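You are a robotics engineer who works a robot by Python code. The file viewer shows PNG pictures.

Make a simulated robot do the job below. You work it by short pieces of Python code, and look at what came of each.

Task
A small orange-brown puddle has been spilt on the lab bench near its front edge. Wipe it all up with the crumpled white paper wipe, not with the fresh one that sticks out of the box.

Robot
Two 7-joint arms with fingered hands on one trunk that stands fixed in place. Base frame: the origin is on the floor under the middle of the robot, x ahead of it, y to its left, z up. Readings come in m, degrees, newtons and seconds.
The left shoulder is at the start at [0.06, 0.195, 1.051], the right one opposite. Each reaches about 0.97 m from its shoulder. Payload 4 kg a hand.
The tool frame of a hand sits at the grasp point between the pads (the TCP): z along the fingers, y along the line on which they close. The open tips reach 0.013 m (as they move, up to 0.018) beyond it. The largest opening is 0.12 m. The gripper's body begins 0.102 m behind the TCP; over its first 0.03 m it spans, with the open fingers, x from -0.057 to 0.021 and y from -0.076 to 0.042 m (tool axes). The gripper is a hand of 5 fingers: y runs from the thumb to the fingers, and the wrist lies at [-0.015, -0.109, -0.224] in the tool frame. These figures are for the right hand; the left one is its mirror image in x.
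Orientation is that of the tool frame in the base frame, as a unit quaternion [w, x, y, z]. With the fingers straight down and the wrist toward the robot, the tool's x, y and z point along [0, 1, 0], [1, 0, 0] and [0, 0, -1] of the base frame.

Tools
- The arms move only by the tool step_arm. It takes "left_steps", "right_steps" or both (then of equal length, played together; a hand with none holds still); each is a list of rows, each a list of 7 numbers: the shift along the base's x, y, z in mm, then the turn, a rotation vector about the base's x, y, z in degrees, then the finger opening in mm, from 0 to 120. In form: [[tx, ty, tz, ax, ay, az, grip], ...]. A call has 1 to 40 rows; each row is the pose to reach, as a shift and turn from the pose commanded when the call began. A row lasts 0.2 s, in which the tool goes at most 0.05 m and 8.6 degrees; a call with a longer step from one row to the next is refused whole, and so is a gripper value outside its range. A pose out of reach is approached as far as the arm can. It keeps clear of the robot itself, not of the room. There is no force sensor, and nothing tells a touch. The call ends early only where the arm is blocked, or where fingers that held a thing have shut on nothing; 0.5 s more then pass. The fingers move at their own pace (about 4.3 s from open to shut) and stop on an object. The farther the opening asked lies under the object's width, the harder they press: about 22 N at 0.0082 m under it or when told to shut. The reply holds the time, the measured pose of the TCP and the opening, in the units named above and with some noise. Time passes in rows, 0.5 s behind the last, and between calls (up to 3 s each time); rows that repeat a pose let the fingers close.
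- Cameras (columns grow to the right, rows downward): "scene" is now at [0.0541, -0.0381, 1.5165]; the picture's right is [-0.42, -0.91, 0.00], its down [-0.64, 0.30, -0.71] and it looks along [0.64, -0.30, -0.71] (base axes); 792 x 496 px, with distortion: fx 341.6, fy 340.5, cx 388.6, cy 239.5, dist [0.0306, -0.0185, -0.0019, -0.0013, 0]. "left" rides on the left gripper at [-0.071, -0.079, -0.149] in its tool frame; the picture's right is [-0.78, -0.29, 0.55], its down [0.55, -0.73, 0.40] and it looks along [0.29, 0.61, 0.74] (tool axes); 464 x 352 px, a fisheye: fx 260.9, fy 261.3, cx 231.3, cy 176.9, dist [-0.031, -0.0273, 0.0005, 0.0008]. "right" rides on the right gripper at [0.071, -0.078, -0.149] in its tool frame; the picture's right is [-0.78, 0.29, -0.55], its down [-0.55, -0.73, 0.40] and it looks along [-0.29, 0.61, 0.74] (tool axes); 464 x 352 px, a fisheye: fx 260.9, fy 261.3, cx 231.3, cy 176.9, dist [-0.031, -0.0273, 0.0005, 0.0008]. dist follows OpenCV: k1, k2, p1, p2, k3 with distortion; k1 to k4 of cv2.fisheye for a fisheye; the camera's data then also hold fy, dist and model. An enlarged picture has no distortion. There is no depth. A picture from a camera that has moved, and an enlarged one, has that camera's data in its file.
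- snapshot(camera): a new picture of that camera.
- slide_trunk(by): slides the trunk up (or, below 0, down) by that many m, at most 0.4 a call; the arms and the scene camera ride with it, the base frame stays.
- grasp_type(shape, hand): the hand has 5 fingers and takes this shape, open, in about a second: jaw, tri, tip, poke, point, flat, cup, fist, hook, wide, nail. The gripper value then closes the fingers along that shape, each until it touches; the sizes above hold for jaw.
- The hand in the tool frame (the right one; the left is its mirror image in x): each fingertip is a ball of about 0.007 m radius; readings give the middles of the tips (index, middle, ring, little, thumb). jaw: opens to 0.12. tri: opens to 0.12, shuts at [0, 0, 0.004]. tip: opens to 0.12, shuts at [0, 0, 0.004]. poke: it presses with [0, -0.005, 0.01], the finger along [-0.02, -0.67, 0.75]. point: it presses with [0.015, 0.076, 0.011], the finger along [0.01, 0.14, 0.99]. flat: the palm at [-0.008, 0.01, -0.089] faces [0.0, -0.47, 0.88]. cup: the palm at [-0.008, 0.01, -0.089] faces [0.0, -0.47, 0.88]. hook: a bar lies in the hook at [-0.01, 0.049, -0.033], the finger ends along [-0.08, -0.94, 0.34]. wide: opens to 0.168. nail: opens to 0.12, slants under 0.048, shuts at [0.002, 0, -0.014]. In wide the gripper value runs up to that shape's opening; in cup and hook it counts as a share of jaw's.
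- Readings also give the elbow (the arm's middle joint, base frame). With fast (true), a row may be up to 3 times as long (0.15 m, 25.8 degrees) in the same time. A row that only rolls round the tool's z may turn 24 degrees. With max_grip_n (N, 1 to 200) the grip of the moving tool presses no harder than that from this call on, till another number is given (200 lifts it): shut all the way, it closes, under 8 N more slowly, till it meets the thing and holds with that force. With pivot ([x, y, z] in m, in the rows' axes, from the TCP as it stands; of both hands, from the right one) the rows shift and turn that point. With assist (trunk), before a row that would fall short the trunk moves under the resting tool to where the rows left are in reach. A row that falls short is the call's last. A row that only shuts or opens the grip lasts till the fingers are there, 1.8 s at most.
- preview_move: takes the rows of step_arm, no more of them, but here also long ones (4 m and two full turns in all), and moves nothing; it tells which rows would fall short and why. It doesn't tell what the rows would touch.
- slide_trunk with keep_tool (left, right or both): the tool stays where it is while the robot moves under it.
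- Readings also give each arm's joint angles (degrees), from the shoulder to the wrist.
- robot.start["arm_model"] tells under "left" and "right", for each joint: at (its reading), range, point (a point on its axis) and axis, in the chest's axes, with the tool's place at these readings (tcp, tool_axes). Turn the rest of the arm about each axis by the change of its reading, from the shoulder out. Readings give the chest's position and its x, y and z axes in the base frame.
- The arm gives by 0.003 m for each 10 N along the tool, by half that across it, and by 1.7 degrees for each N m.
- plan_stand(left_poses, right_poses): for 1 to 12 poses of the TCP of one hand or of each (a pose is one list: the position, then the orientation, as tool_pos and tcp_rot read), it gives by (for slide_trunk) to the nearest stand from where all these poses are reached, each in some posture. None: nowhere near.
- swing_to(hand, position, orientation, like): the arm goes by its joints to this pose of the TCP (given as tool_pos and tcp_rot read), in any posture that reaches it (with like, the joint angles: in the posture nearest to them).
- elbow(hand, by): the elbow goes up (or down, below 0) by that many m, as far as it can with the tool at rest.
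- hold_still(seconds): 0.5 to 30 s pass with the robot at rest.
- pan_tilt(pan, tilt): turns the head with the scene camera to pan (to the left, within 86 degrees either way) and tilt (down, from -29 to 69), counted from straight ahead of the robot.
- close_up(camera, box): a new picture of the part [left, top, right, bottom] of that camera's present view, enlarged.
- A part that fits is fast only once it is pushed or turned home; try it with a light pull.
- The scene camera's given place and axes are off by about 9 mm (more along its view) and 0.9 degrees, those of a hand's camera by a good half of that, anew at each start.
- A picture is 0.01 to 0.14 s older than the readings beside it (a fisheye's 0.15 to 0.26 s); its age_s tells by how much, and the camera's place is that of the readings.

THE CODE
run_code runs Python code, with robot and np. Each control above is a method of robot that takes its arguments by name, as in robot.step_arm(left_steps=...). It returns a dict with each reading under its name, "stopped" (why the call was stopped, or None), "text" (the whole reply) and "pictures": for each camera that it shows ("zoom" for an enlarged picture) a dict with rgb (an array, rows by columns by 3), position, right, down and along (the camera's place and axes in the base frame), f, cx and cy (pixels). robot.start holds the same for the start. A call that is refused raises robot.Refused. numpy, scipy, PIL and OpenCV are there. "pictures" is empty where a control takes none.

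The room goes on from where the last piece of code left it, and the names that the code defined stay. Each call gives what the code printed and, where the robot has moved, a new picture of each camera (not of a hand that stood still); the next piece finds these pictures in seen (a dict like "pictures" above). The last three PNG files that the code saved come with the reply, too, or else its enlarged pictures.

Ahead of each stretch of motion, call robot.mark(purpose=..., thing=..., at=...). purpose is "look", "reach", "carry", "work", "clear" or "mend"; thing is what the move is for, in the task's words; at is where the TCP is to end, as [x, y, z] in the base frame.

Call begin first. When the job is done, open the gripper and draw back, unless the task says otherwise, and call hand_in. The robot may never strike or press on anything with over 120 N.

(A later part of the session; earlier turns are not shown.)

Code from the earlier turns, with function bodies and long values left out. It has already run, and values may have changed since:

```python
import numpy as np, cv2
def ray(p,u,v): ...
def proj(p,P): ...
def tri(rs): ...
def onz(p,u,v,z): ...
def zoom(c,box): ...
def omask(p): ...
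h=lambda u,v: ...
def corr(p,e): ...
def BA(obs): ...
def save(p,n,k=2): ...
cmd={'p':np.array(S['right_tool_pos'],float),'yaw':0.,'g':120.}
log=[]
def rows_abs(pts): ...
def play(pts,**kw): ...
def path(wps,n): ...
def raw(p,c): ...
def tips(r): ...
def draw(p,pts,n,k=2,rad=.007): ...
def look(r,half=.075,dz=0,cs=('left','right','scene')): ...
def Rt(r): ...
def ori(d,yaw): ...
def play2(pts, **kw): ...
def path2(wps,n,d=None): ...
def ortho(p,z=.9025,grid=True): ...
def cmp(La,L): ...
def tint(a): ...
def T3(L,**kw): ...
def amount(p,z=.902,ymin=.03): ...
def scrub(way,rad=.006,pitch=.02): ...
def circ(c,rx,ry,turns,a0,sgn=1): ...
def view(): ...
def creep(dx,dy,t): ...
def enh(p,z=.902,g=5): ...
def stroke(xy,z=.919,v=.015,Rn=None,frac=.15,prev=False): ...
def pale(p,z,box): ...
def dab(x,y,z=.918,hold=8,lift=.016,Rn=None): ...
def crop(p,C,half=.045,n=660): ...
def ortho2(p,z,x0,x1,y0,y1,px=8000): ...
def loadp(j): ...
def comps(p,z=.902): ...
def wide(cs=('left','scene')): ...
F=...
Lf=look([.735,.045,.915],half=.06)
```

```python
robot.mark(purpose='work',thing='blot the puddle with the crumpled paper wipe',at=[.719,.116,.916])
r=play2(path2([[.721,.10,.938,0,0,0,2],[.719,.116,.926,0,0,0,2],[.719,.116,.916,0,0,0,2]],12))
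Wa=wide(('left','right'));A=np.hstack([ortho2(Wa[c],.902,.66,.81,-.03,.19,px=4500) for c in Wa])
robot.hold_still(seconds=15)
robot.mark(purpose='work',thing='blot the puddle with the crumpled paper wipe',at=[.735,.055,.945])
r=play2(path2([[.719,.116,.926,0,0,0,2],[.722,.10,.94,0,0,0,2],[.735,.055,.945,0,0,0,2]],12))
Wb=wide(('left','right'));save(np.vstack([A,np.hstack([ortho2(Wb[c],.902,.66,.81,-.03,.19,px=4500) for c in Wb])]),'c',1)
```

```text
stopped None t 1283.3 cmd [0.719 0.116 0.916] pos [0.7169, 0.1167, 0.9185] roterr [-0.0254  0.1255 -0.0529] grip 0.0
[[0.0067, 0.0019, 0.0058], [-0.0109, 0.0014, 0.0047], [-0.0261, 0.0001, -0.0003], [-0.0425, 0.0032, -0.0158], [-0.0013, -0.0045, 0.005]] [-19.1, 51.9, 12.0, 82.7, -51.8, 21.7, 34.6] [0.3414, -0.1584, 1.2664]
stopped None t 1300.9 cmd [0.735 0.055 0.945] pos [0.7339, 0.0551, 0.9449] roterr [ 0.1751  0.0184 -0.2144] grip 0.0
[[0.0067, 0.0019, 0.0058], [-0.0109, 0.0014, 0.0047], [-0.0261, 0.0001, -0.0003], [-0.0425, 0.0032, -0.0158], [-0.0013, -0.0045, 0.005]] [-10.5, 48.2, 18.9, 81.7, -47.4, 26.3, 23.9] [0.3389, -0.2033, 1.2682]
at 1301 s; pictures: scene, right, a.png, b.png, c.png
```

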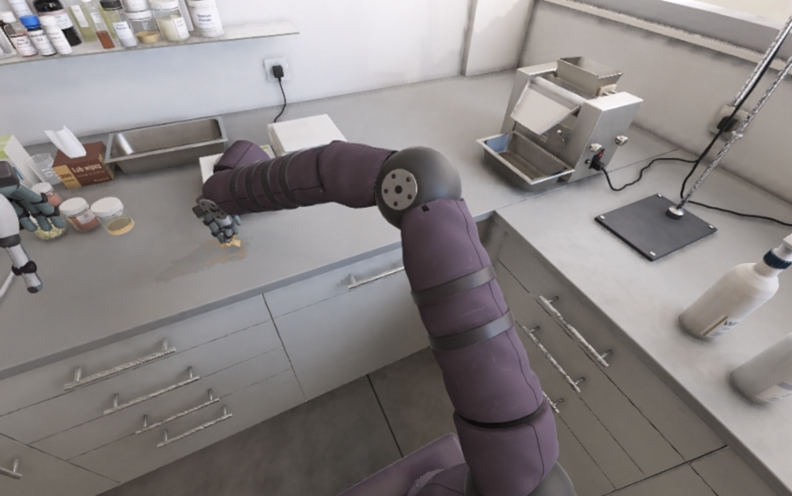

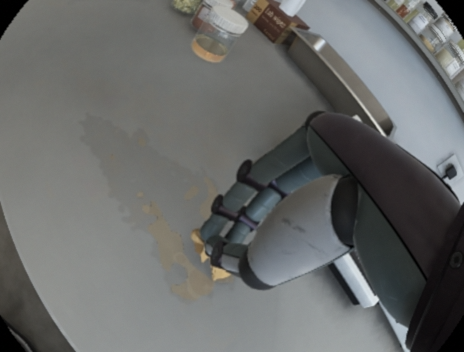

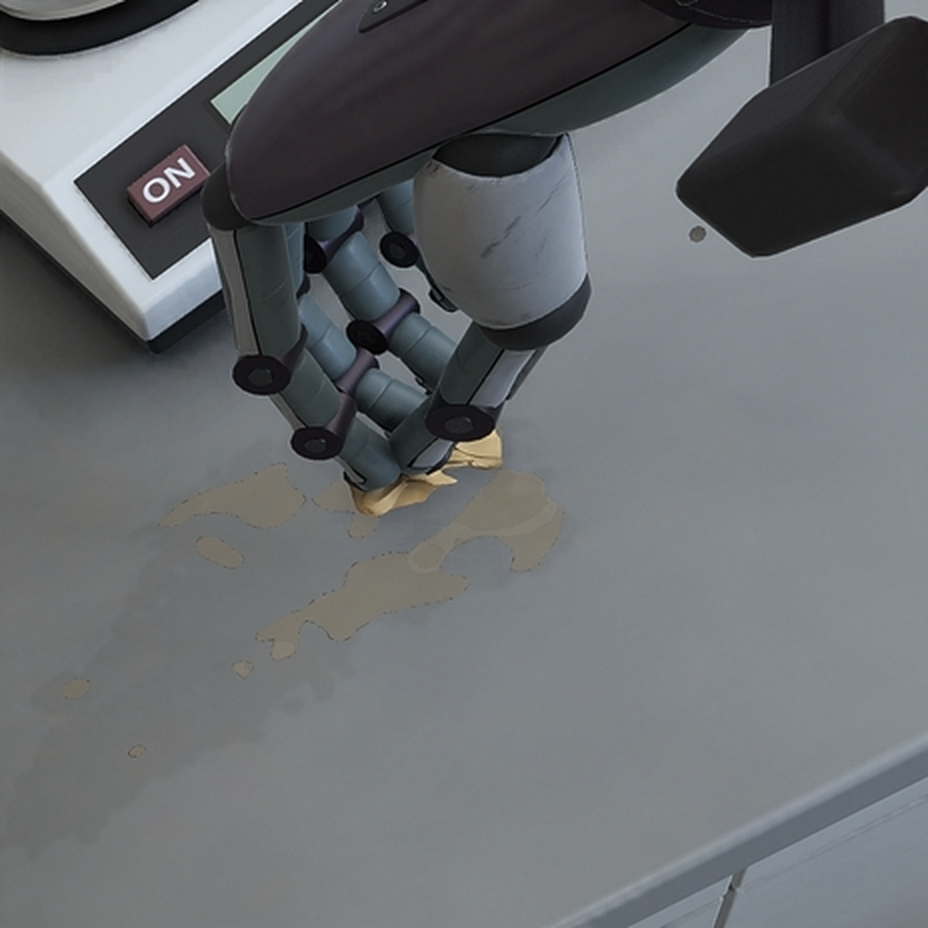

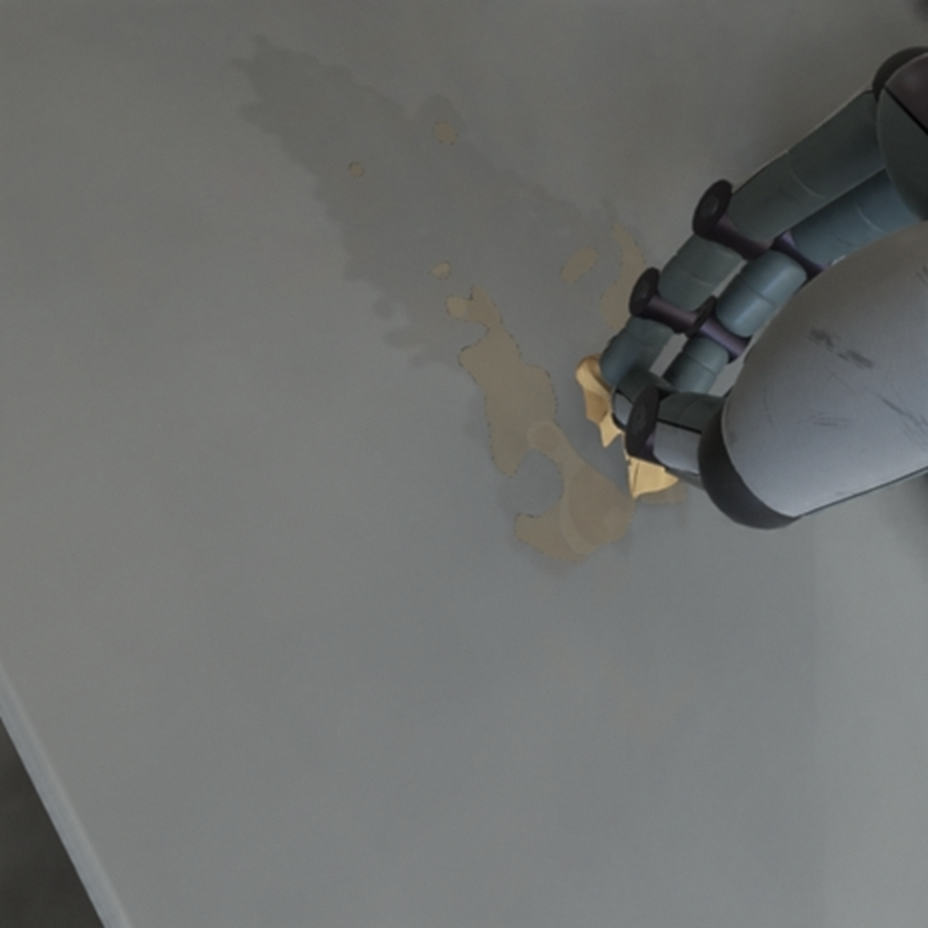

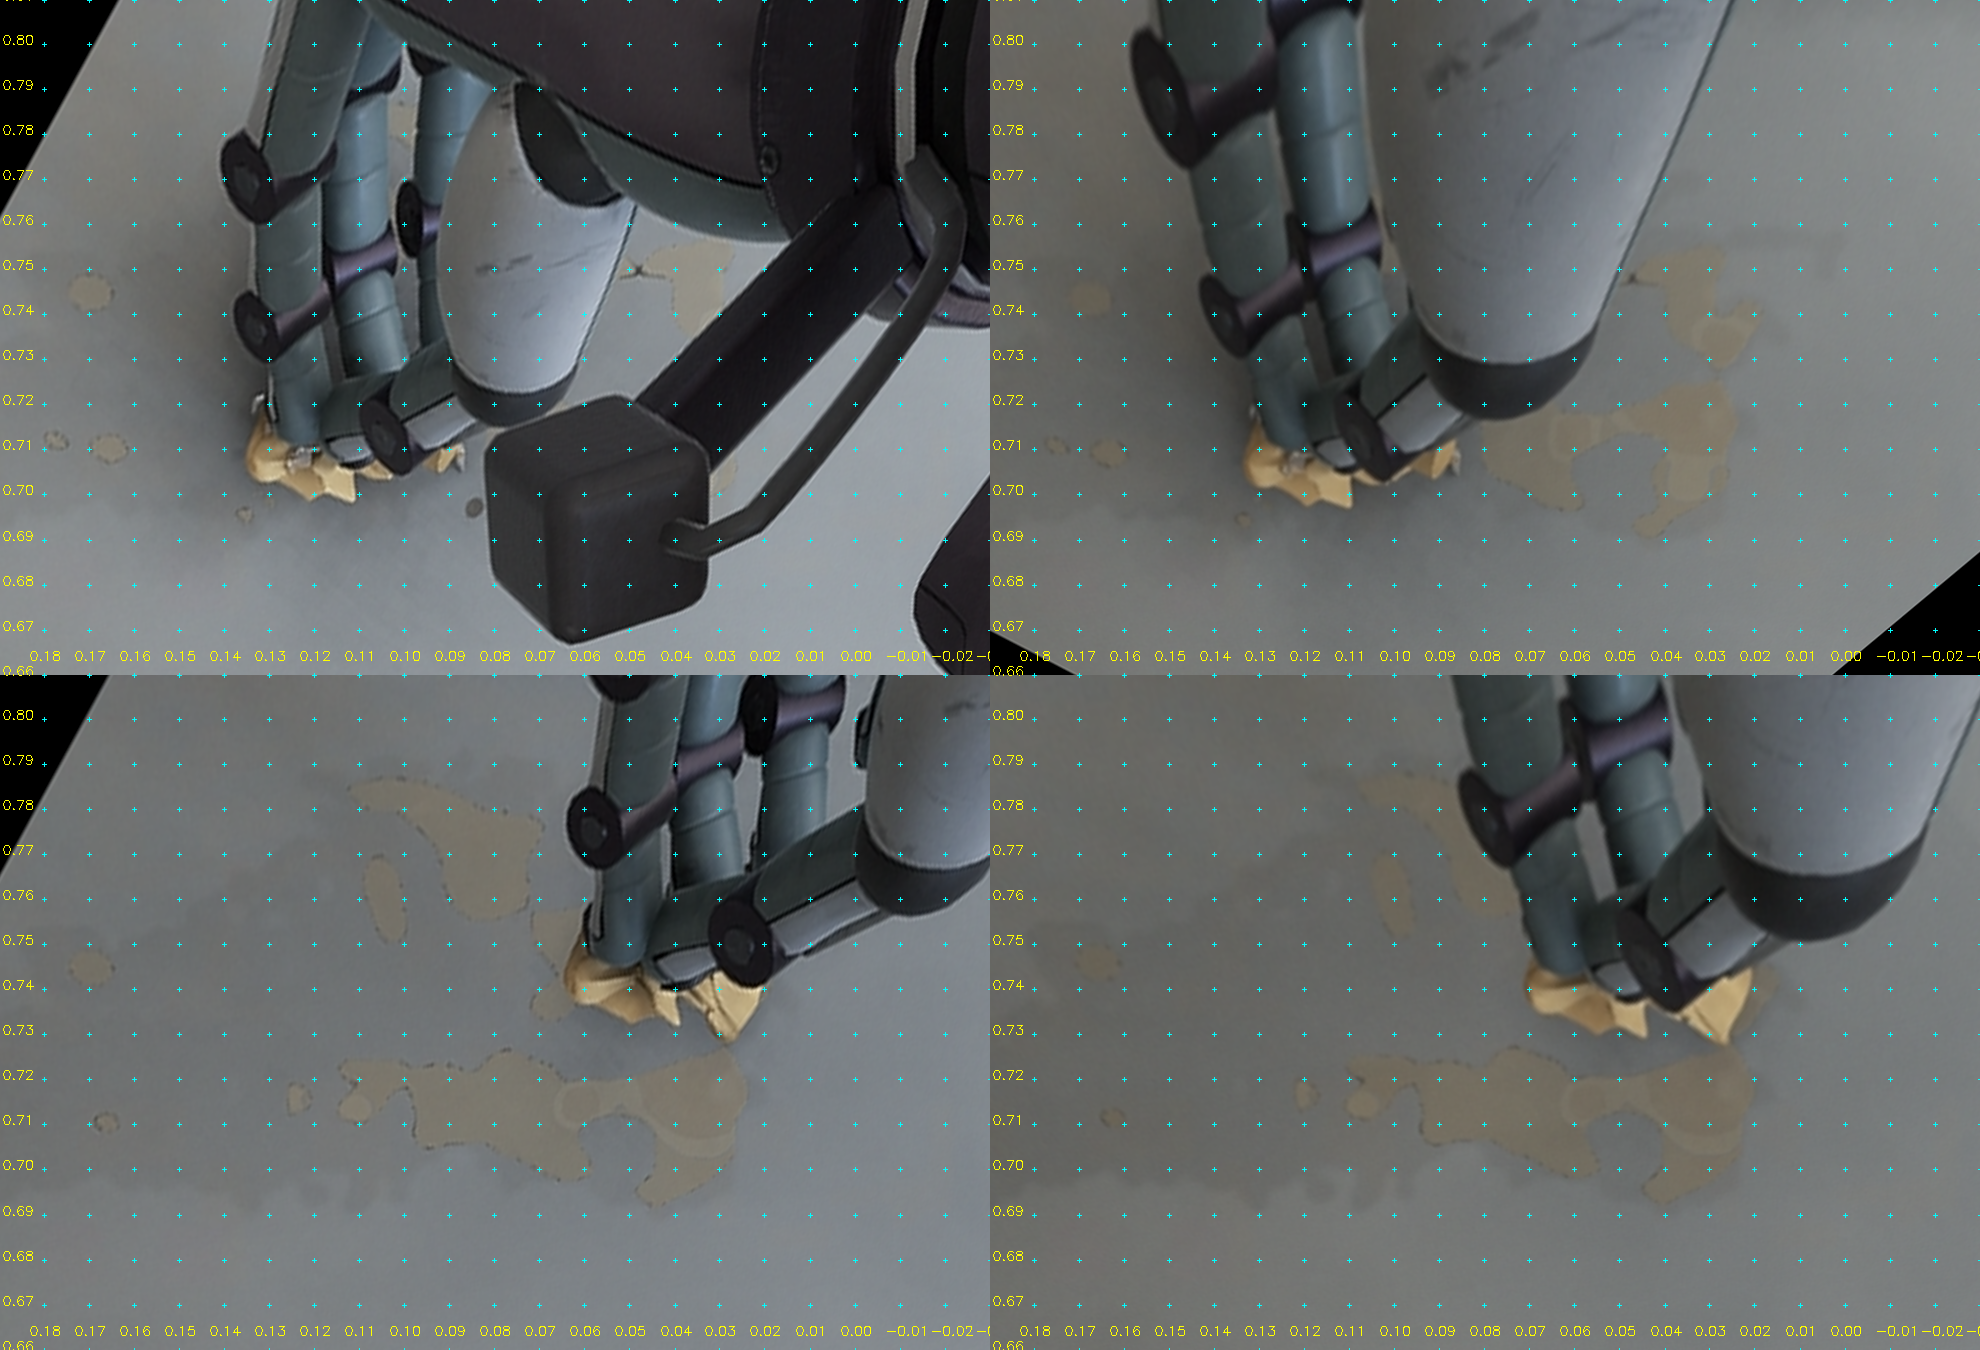

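```python
def blot(x,y,z=.917,hold=30,lift=.932):
    p=cmd['p'];g=cmd['g']
    robot.mark(purpose='work',thing='blot the puddle with the crumpled paper wipe',at=[x,y,z])
    w=[]
    if p[2]<.925: w.append([p[0]+.15*(x-p[0]),p[1]+.15*(y-p[1]),lift,0,0,0,g])
    w+=[[x+.15*(p[0]-x),y+.15*(p[1]-y),lift,0,0,0,g],[x,y,z,0,0,0,g]]
    r=play2(path2(w,10))
    while hold>0: robot.hold_still(seconds=min(30,hold));hold-=30
    return r
def strip():
    W=wide(('left','right'));return np.hstack([ortho2(W[c],.902,.66,.81,-.03,.19,px=4500) for c in W])
blot(.720,.087,hold=0);A=strip()
robot.hold_still(seconds=30);robot.hold_still(seconds=30);B=strip()
blot(.718,.040,hold=0);C=strip()
save(np.vstack([A,B,C]),'c',1)
```

```text
stopped None t 1303.2 cmd [0.72  0.087 0.917] pos [0.7181, 0.0859, 0.9182] roterr [ 0.1332  0.1748 -0.2071] grip 0.0
[[0.0067, 0.0019, 0.0058], [-0.0109, 0.0014, 0.0047], [-0.0261, 0.0001, -0.0003], [-0.0425, 0.0032, -0.0158], [-0.0013, -0.0045, 0.005]] [-16.4, 49.6, 12.3, 85.1, -49.8, 20.7, 31.0] [0.3384, -0.1789, 1.2735]
stopped None t 1365.8 cmd [0.718 0.04  0.917] pos [0.7169, 0.0389, 0.9167] roterr [ 0.0165 -0.0308 -0.0602] grip 0.0
[[0.0067, 0.0019, 0.0058], [-0.0109, 0.0014, 0.0047], [-0.0261, 0.0001, -0.0003], [-0.0425, 0.0032, -0.0158], [-0.0013, -0.0045, 0.005]] [-10.4, 45.8, 14.8, 89.6, -49.8, 19.6, 27.5] [0.3329, -0.2131, 1.2808]
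at 1366 s; pictures: scene, right, a.png, b.png
```

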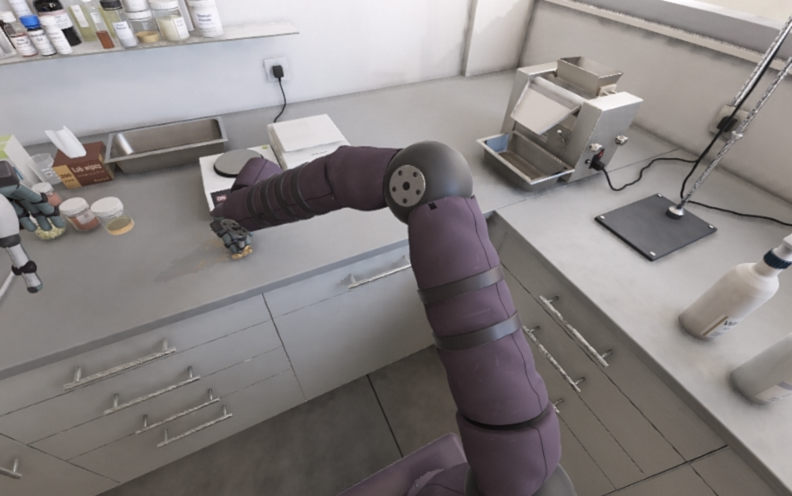

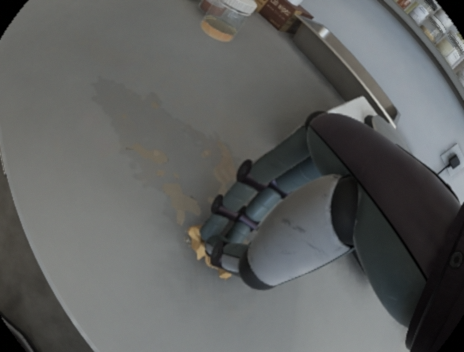

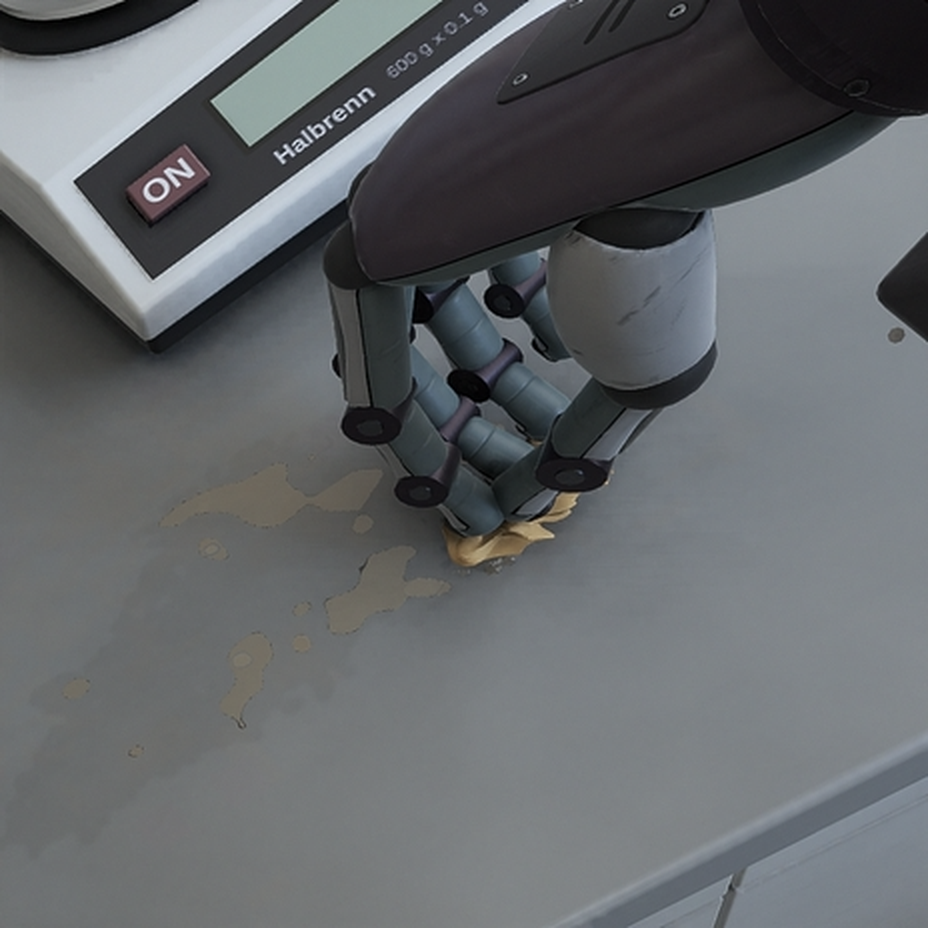

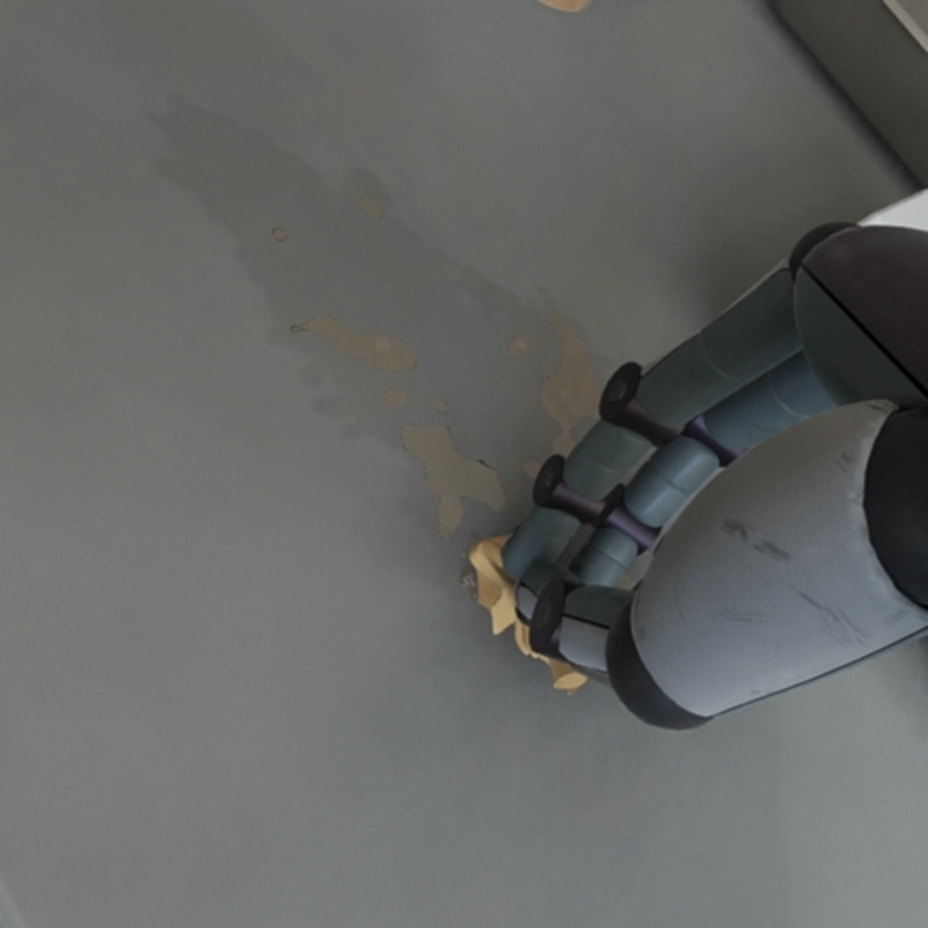

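```python
save(np.vstack([A,B]),'a',1);save(C,'b',1)
```

```text
at 1366 s; pictures: a.png, b.png
```

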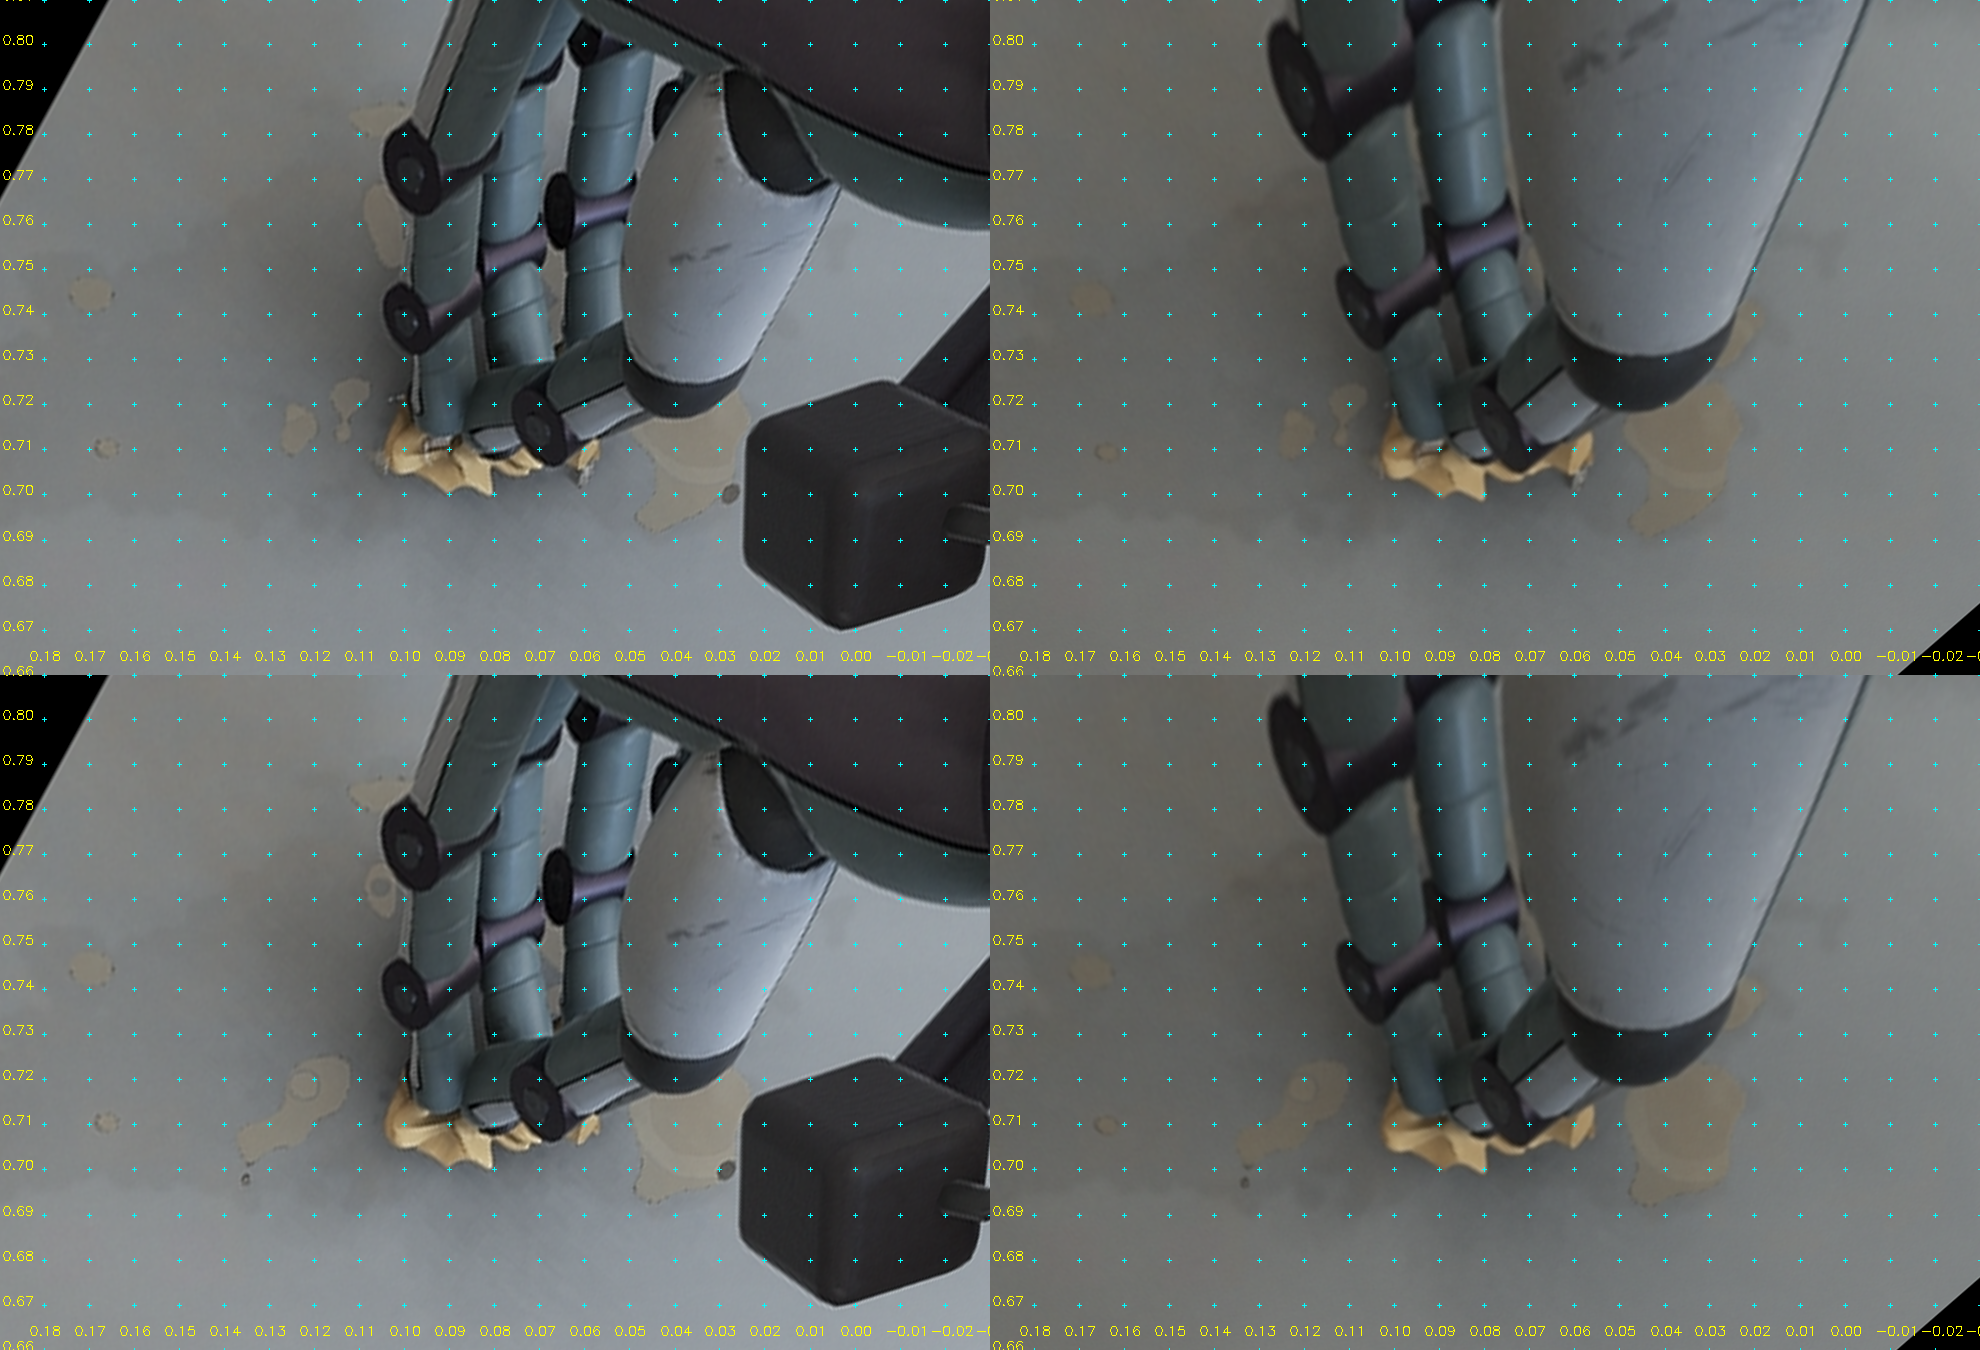

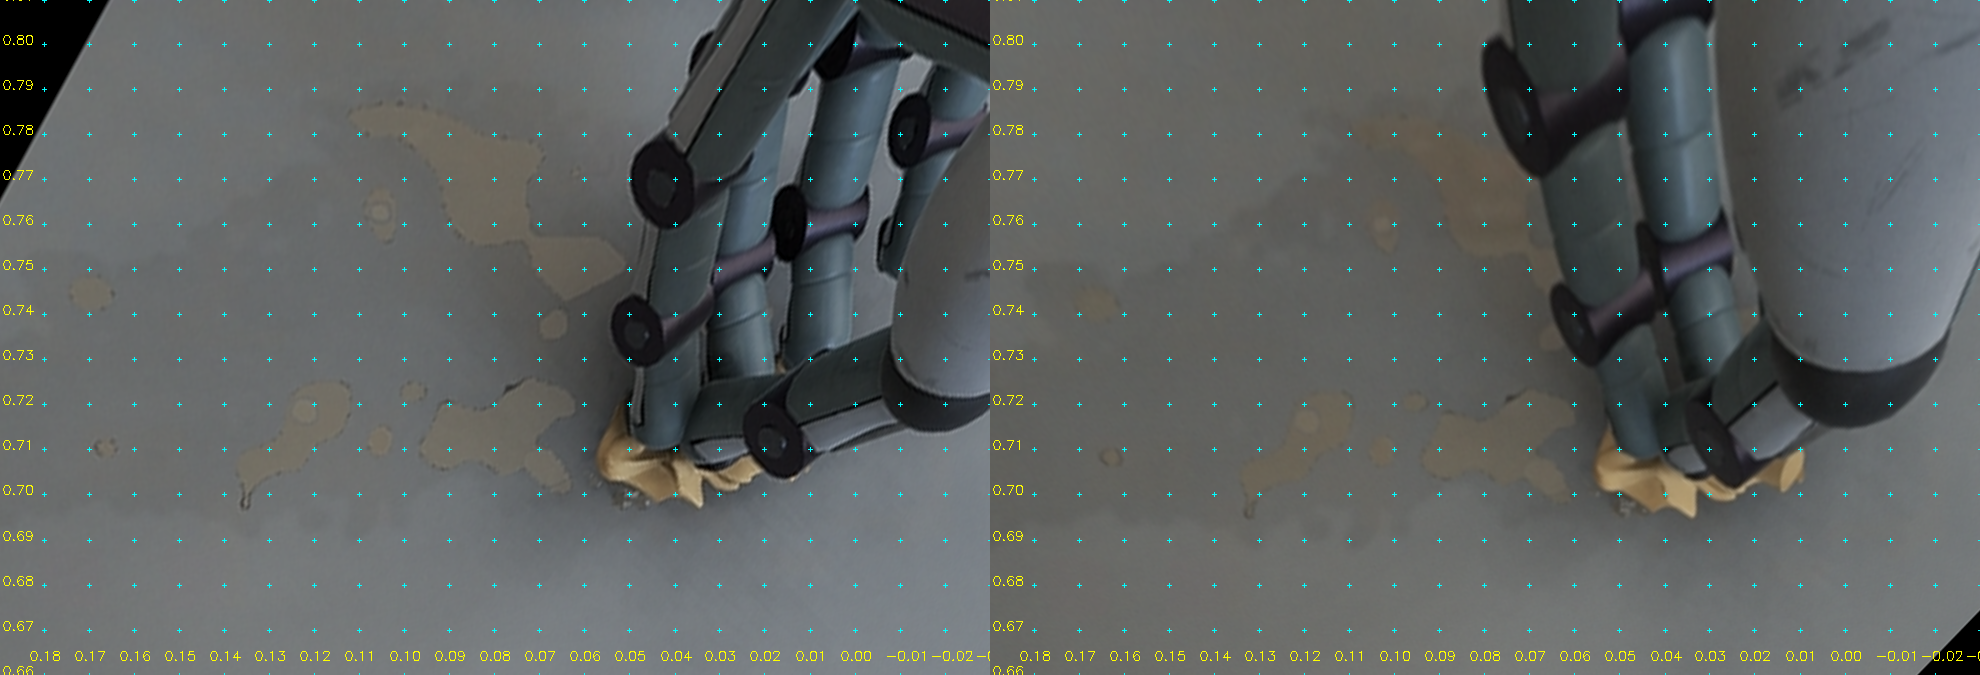

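```python
Rn=ori((-.05,-.11,.99),15)
for Rr in (cmd['R'],Rn):
    print(np.array([.785,.09,.9175])+Rr.apply([[-.058,.05,-.055],[-.04,.052,-.045],[-.058,.046,-.10],[-.035,.035,-.015]]))
```

```text
[[0.8571 0.0597 0.9701]
 [0.8499 0.0771 0.9617]
 [0.8535 0.0534 1.0147]
 [0.8328 0.0758 0.9314]]
[[0.843  0.0426 0.9747]
 [0.8412 0.0612 0.9659]
 [0.835  0.0381 1.0189]
 [0.8264 0.064  0.9345]]
at 1366 s; pictures: none, as the robot has not moved
```

```python
xy=scrub([(0.712,0.036),(0.728,0.034),(0.750,0.036),(0.760,0.062),(0.778,0.082),(0.780,0.103),(0.755,0.112),(0.717,0.128),(0.720,0.10),(0.720,0.075),(0.720,0.04)],rad=.006,pitch=.008)
xy=[(min(x,.785),y) for x,y in xy]
r=stroke(xy,z=.9172,v=.02,Rn=Rn,frac=.2)
robot.mark(purpose='work',thing='wipe the puddle with the crumpled paper wipe',at=[.73,-.02,.945])
r=play2(path2([[.721,.035,.93,0,0,0,2],[.73,-.02,.945,0,0,0,2]],9))
W1=wide(('left','right'))
```

```text
stopped None t 1374.0 cmd [0.751  0.0399 0.9172] pos [0.7499, 0.0402, 0.9177] roterr [0.0224 0.2093 0.1132] grip 0.0
[[0.0067, 0.0019, 0.0058], [-0.0109, 0.0014, 0.0047], [-0.0261, 0.0001, -0.0003], [-0.0425, 0.0032, -0.0158], [-0.0013, -0.0045, 0.005]] [-22.7, 48.8, -2.4, 86.1, -51.7, 14.7, 43.1] [0.3291, -0.1589, 1.2817]
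stopped None t 1382.1 cmd [0.7609 0.0684 0.9172] pos [0.76, 0.0684, 0.9156] roterr [-0.2438  0.2723  0.226 ] grip 0.0
[[0.0067, 0.0019, 0.0058], [-0.0109, 0.0014, 0.0047], [-0.0261, 0.0001, -0.0003], [-0.0425, 0.0032, -0.0158], [-0.0013, -0.0045, 0.005]] [-30.1, 52.7, -9.9, 82.9, -53.2, 14.6, 53.3] [0.3242, -0.1189, 1.2731]
stopped None t 1390.4 cmd [0.7761 0.0939 0.9172] pos [0.7766, 0.093, 0.9174] roterr [-0.2438  0.2723  0.226 ] grip 0.0
[[0.0067, 0.0019, 0.0058], [-0.0109, 0.0014, 0.0047], [-0.0261, 0.0001, -0.0003], [-0.0425, 0.0032, -0.0158], [-0.0013, -0.0045, 0.005]] [-28.6, 56.8, -5.2, 75.3, -52.9, 19.5, 51.5] [0.3402, -0.1115, 1.2525]
stopped None t 1398.8 cmd [0.7588 0.1115 0.9172] pos [0.7576, 0.1127, 0.917] roterr [-0.2438  0.2723  0.226 ] grip 0.0
[[0.0067, 0.0019, 0.0058], [-0.0109, 0.0014, 0.0047], [-0.0261, 0.0001, -0.0003], [-0.0425, 0.0032, -0.0158], [-0.0013, -0.0045, 0.005]] [-32.4, 56.1, -8.3, 78.5, -54.4, 18.0, 56.5] [0.3265, -0.0961, 1.2613]
stopped None t 1407.2 cmd [0.7212 0.1225 0.9172] pos [0.7213, 0.1215, 0.9171] roterr [-0.153   0.2026  0.2275] grip 0.0
[[0.0067, 0.0019, 0.0058], [-0.0109, 0.0014, 0.0047], [-0.0261, 0.0001, -0.0003], [-0.0425, 0.0032, -0.0158], [-0.0013, -0.0045, 0.005]] [-41.1, 53.5, -17.5, 87.6, -55.3, 12.3, 64.6] [0.2975, -0.0783, 1.2867]
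stopped None t 1415.2 cmd [0.7131 0.1134 0.9172] pos [0.7125, 0.1134, 0.9169] roterr [-0.2438  0.2723  0.226 ] grip 0.0
[[0.0067, 0.0019, 0.0058], [-0.0109, 0.0014, 0.0047], [-0.0261, 0.0001, -0.0003], [-0.0425, 0.0032, -0.0158], [-0.0013, -0.0045, 0.005]] [-43.1, 52.4, -20.6, 90.9, -55.6, 10.0, 66.0] [0.2897, -0.0765, 1.2945]
stopped None t 1423.6 cmd [0.7143 0.0789 0.9172] pos [0.7124, 0.0794, 0.9186] roterr [ 0.2057  0.0949 -0.0818] grip 0.0
[[0.0067, 0.0019, 0.0058], [-0.0109, 0.0014, 0.0047], [-0.0261, 0.0001, -0.0003], [-0.0425, 0.0032, -0.0158], [-0.0013, -0.0045, 0.005]] [-42.4, 49.7, -23.2, 94.8, -57.2, 6.5, 66.4] [0.2861, -0.0953, 1.3015]
stopped None t 1431.6 cmd [0.72   0.04   0.9172] pos [0.7197, 0.0393, 0.9169] roterr [ 0.2071  0.1016 -0.1725] grip 0.0
[[0.0067, 0.0019, 0.0058], [-0.0109, 0.0014, 0.0047], [-0.0261, 0.0001, -0.0003], [-0.0425, 0.0032, -0.0158], [-0.0013, -0.0045, 0.005]] [-38.9, 47.3, -23.1, 96.7, -56.6, 4.5, 62.3] [0.2877, -0.1109, 1.3101]
stopped None t 1433.7 cmd [ 0.73  -0.02   0.945] pos [0.7279, -0.0199, 0.9438] roterr [ 0.2071  0.1016 -0.1725] grip 0.0
[[0.0067, 0.0019, 0.0058], [-0.0109, 0.0014, 0.0047], [-0.0261, 0.0001, -0.0003], [-0.0425, 0.0032, -0.0158], [-0.0013, -0.0045, 0.005]] [-25.4, 39.7, -10.4, 97.4, -59.0, 10.2, 54.0] [0.2941, -0.1811, 1.3179]
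at 1434 s; pictures: scene, right, a.png, b.png, c.png
```

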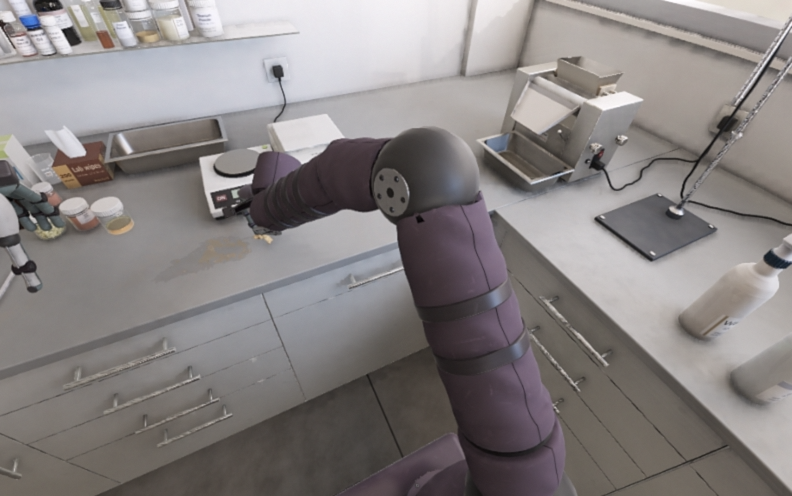

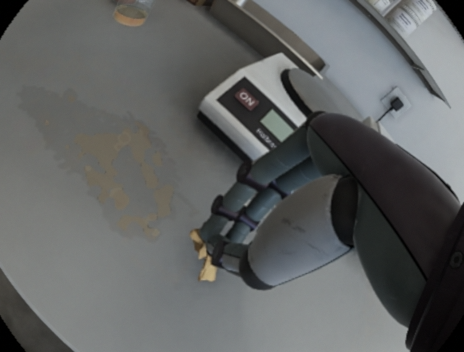

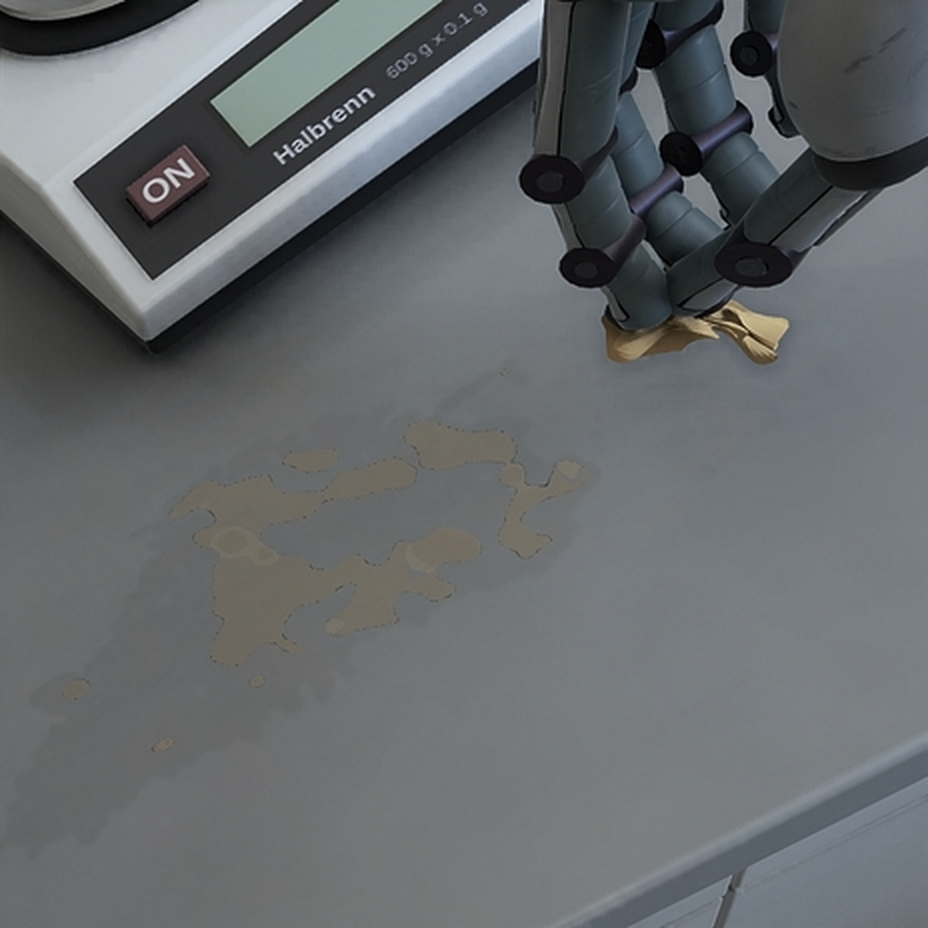

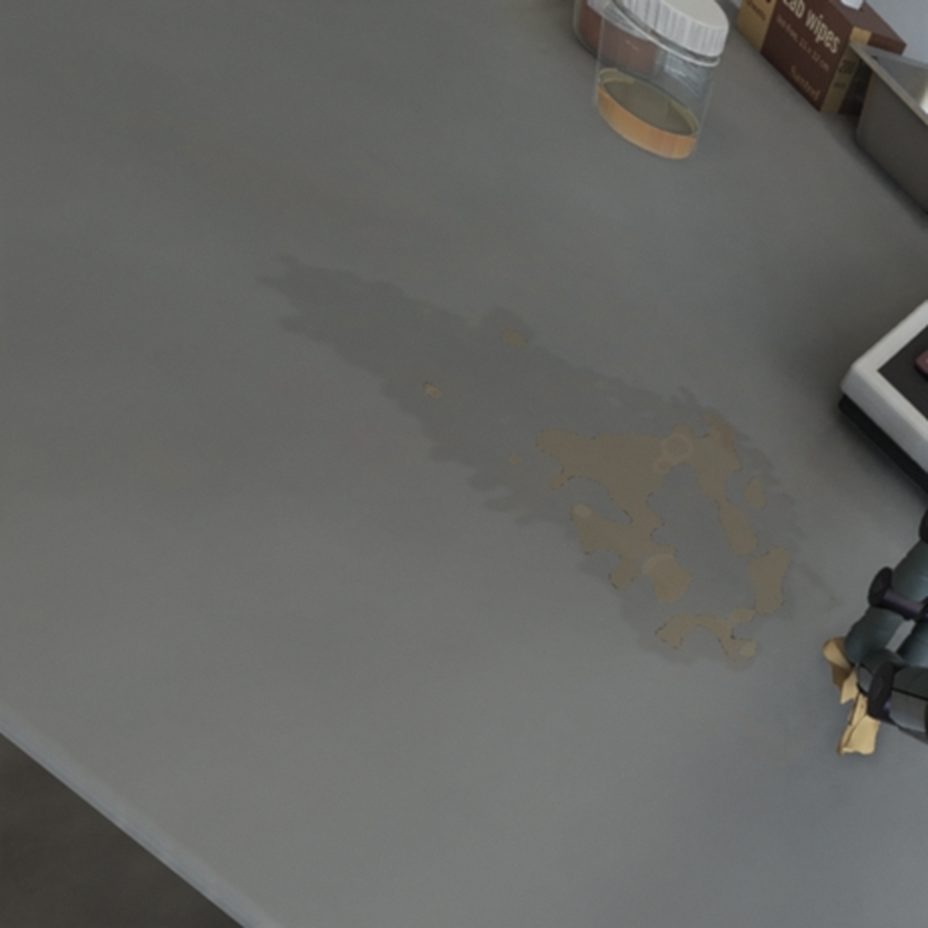

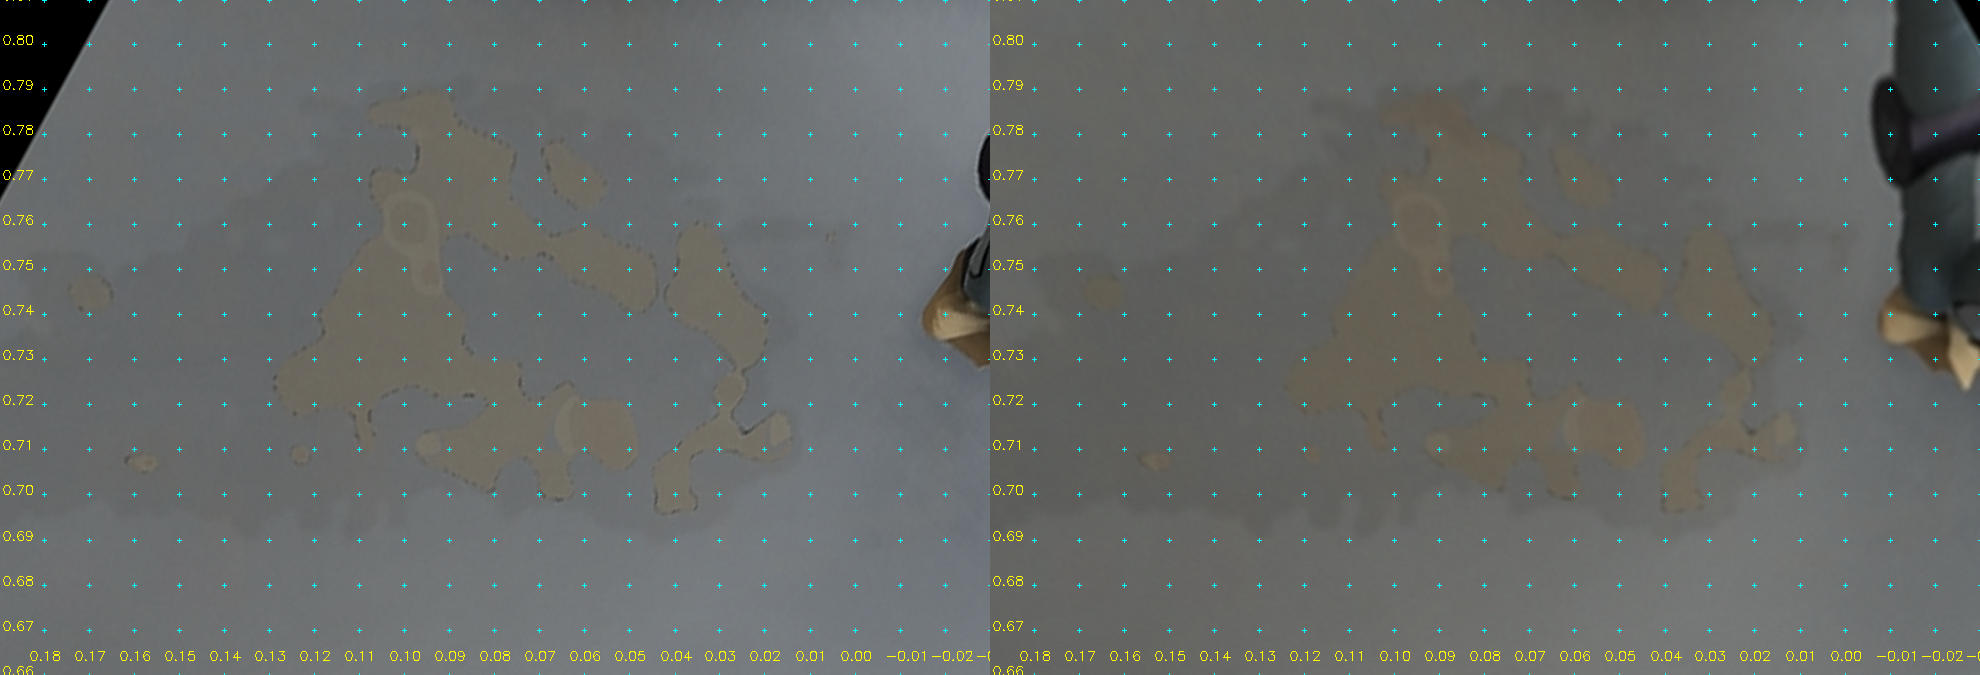

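```python
Lf=look([.727,-.025,.928],half=.04)
print(log[-1]['right_tool_pos'])
```

```text
[0.7279, -0.0199, 0.9438]
at 1434 s; pictures: a.png, b.png, c.png
```

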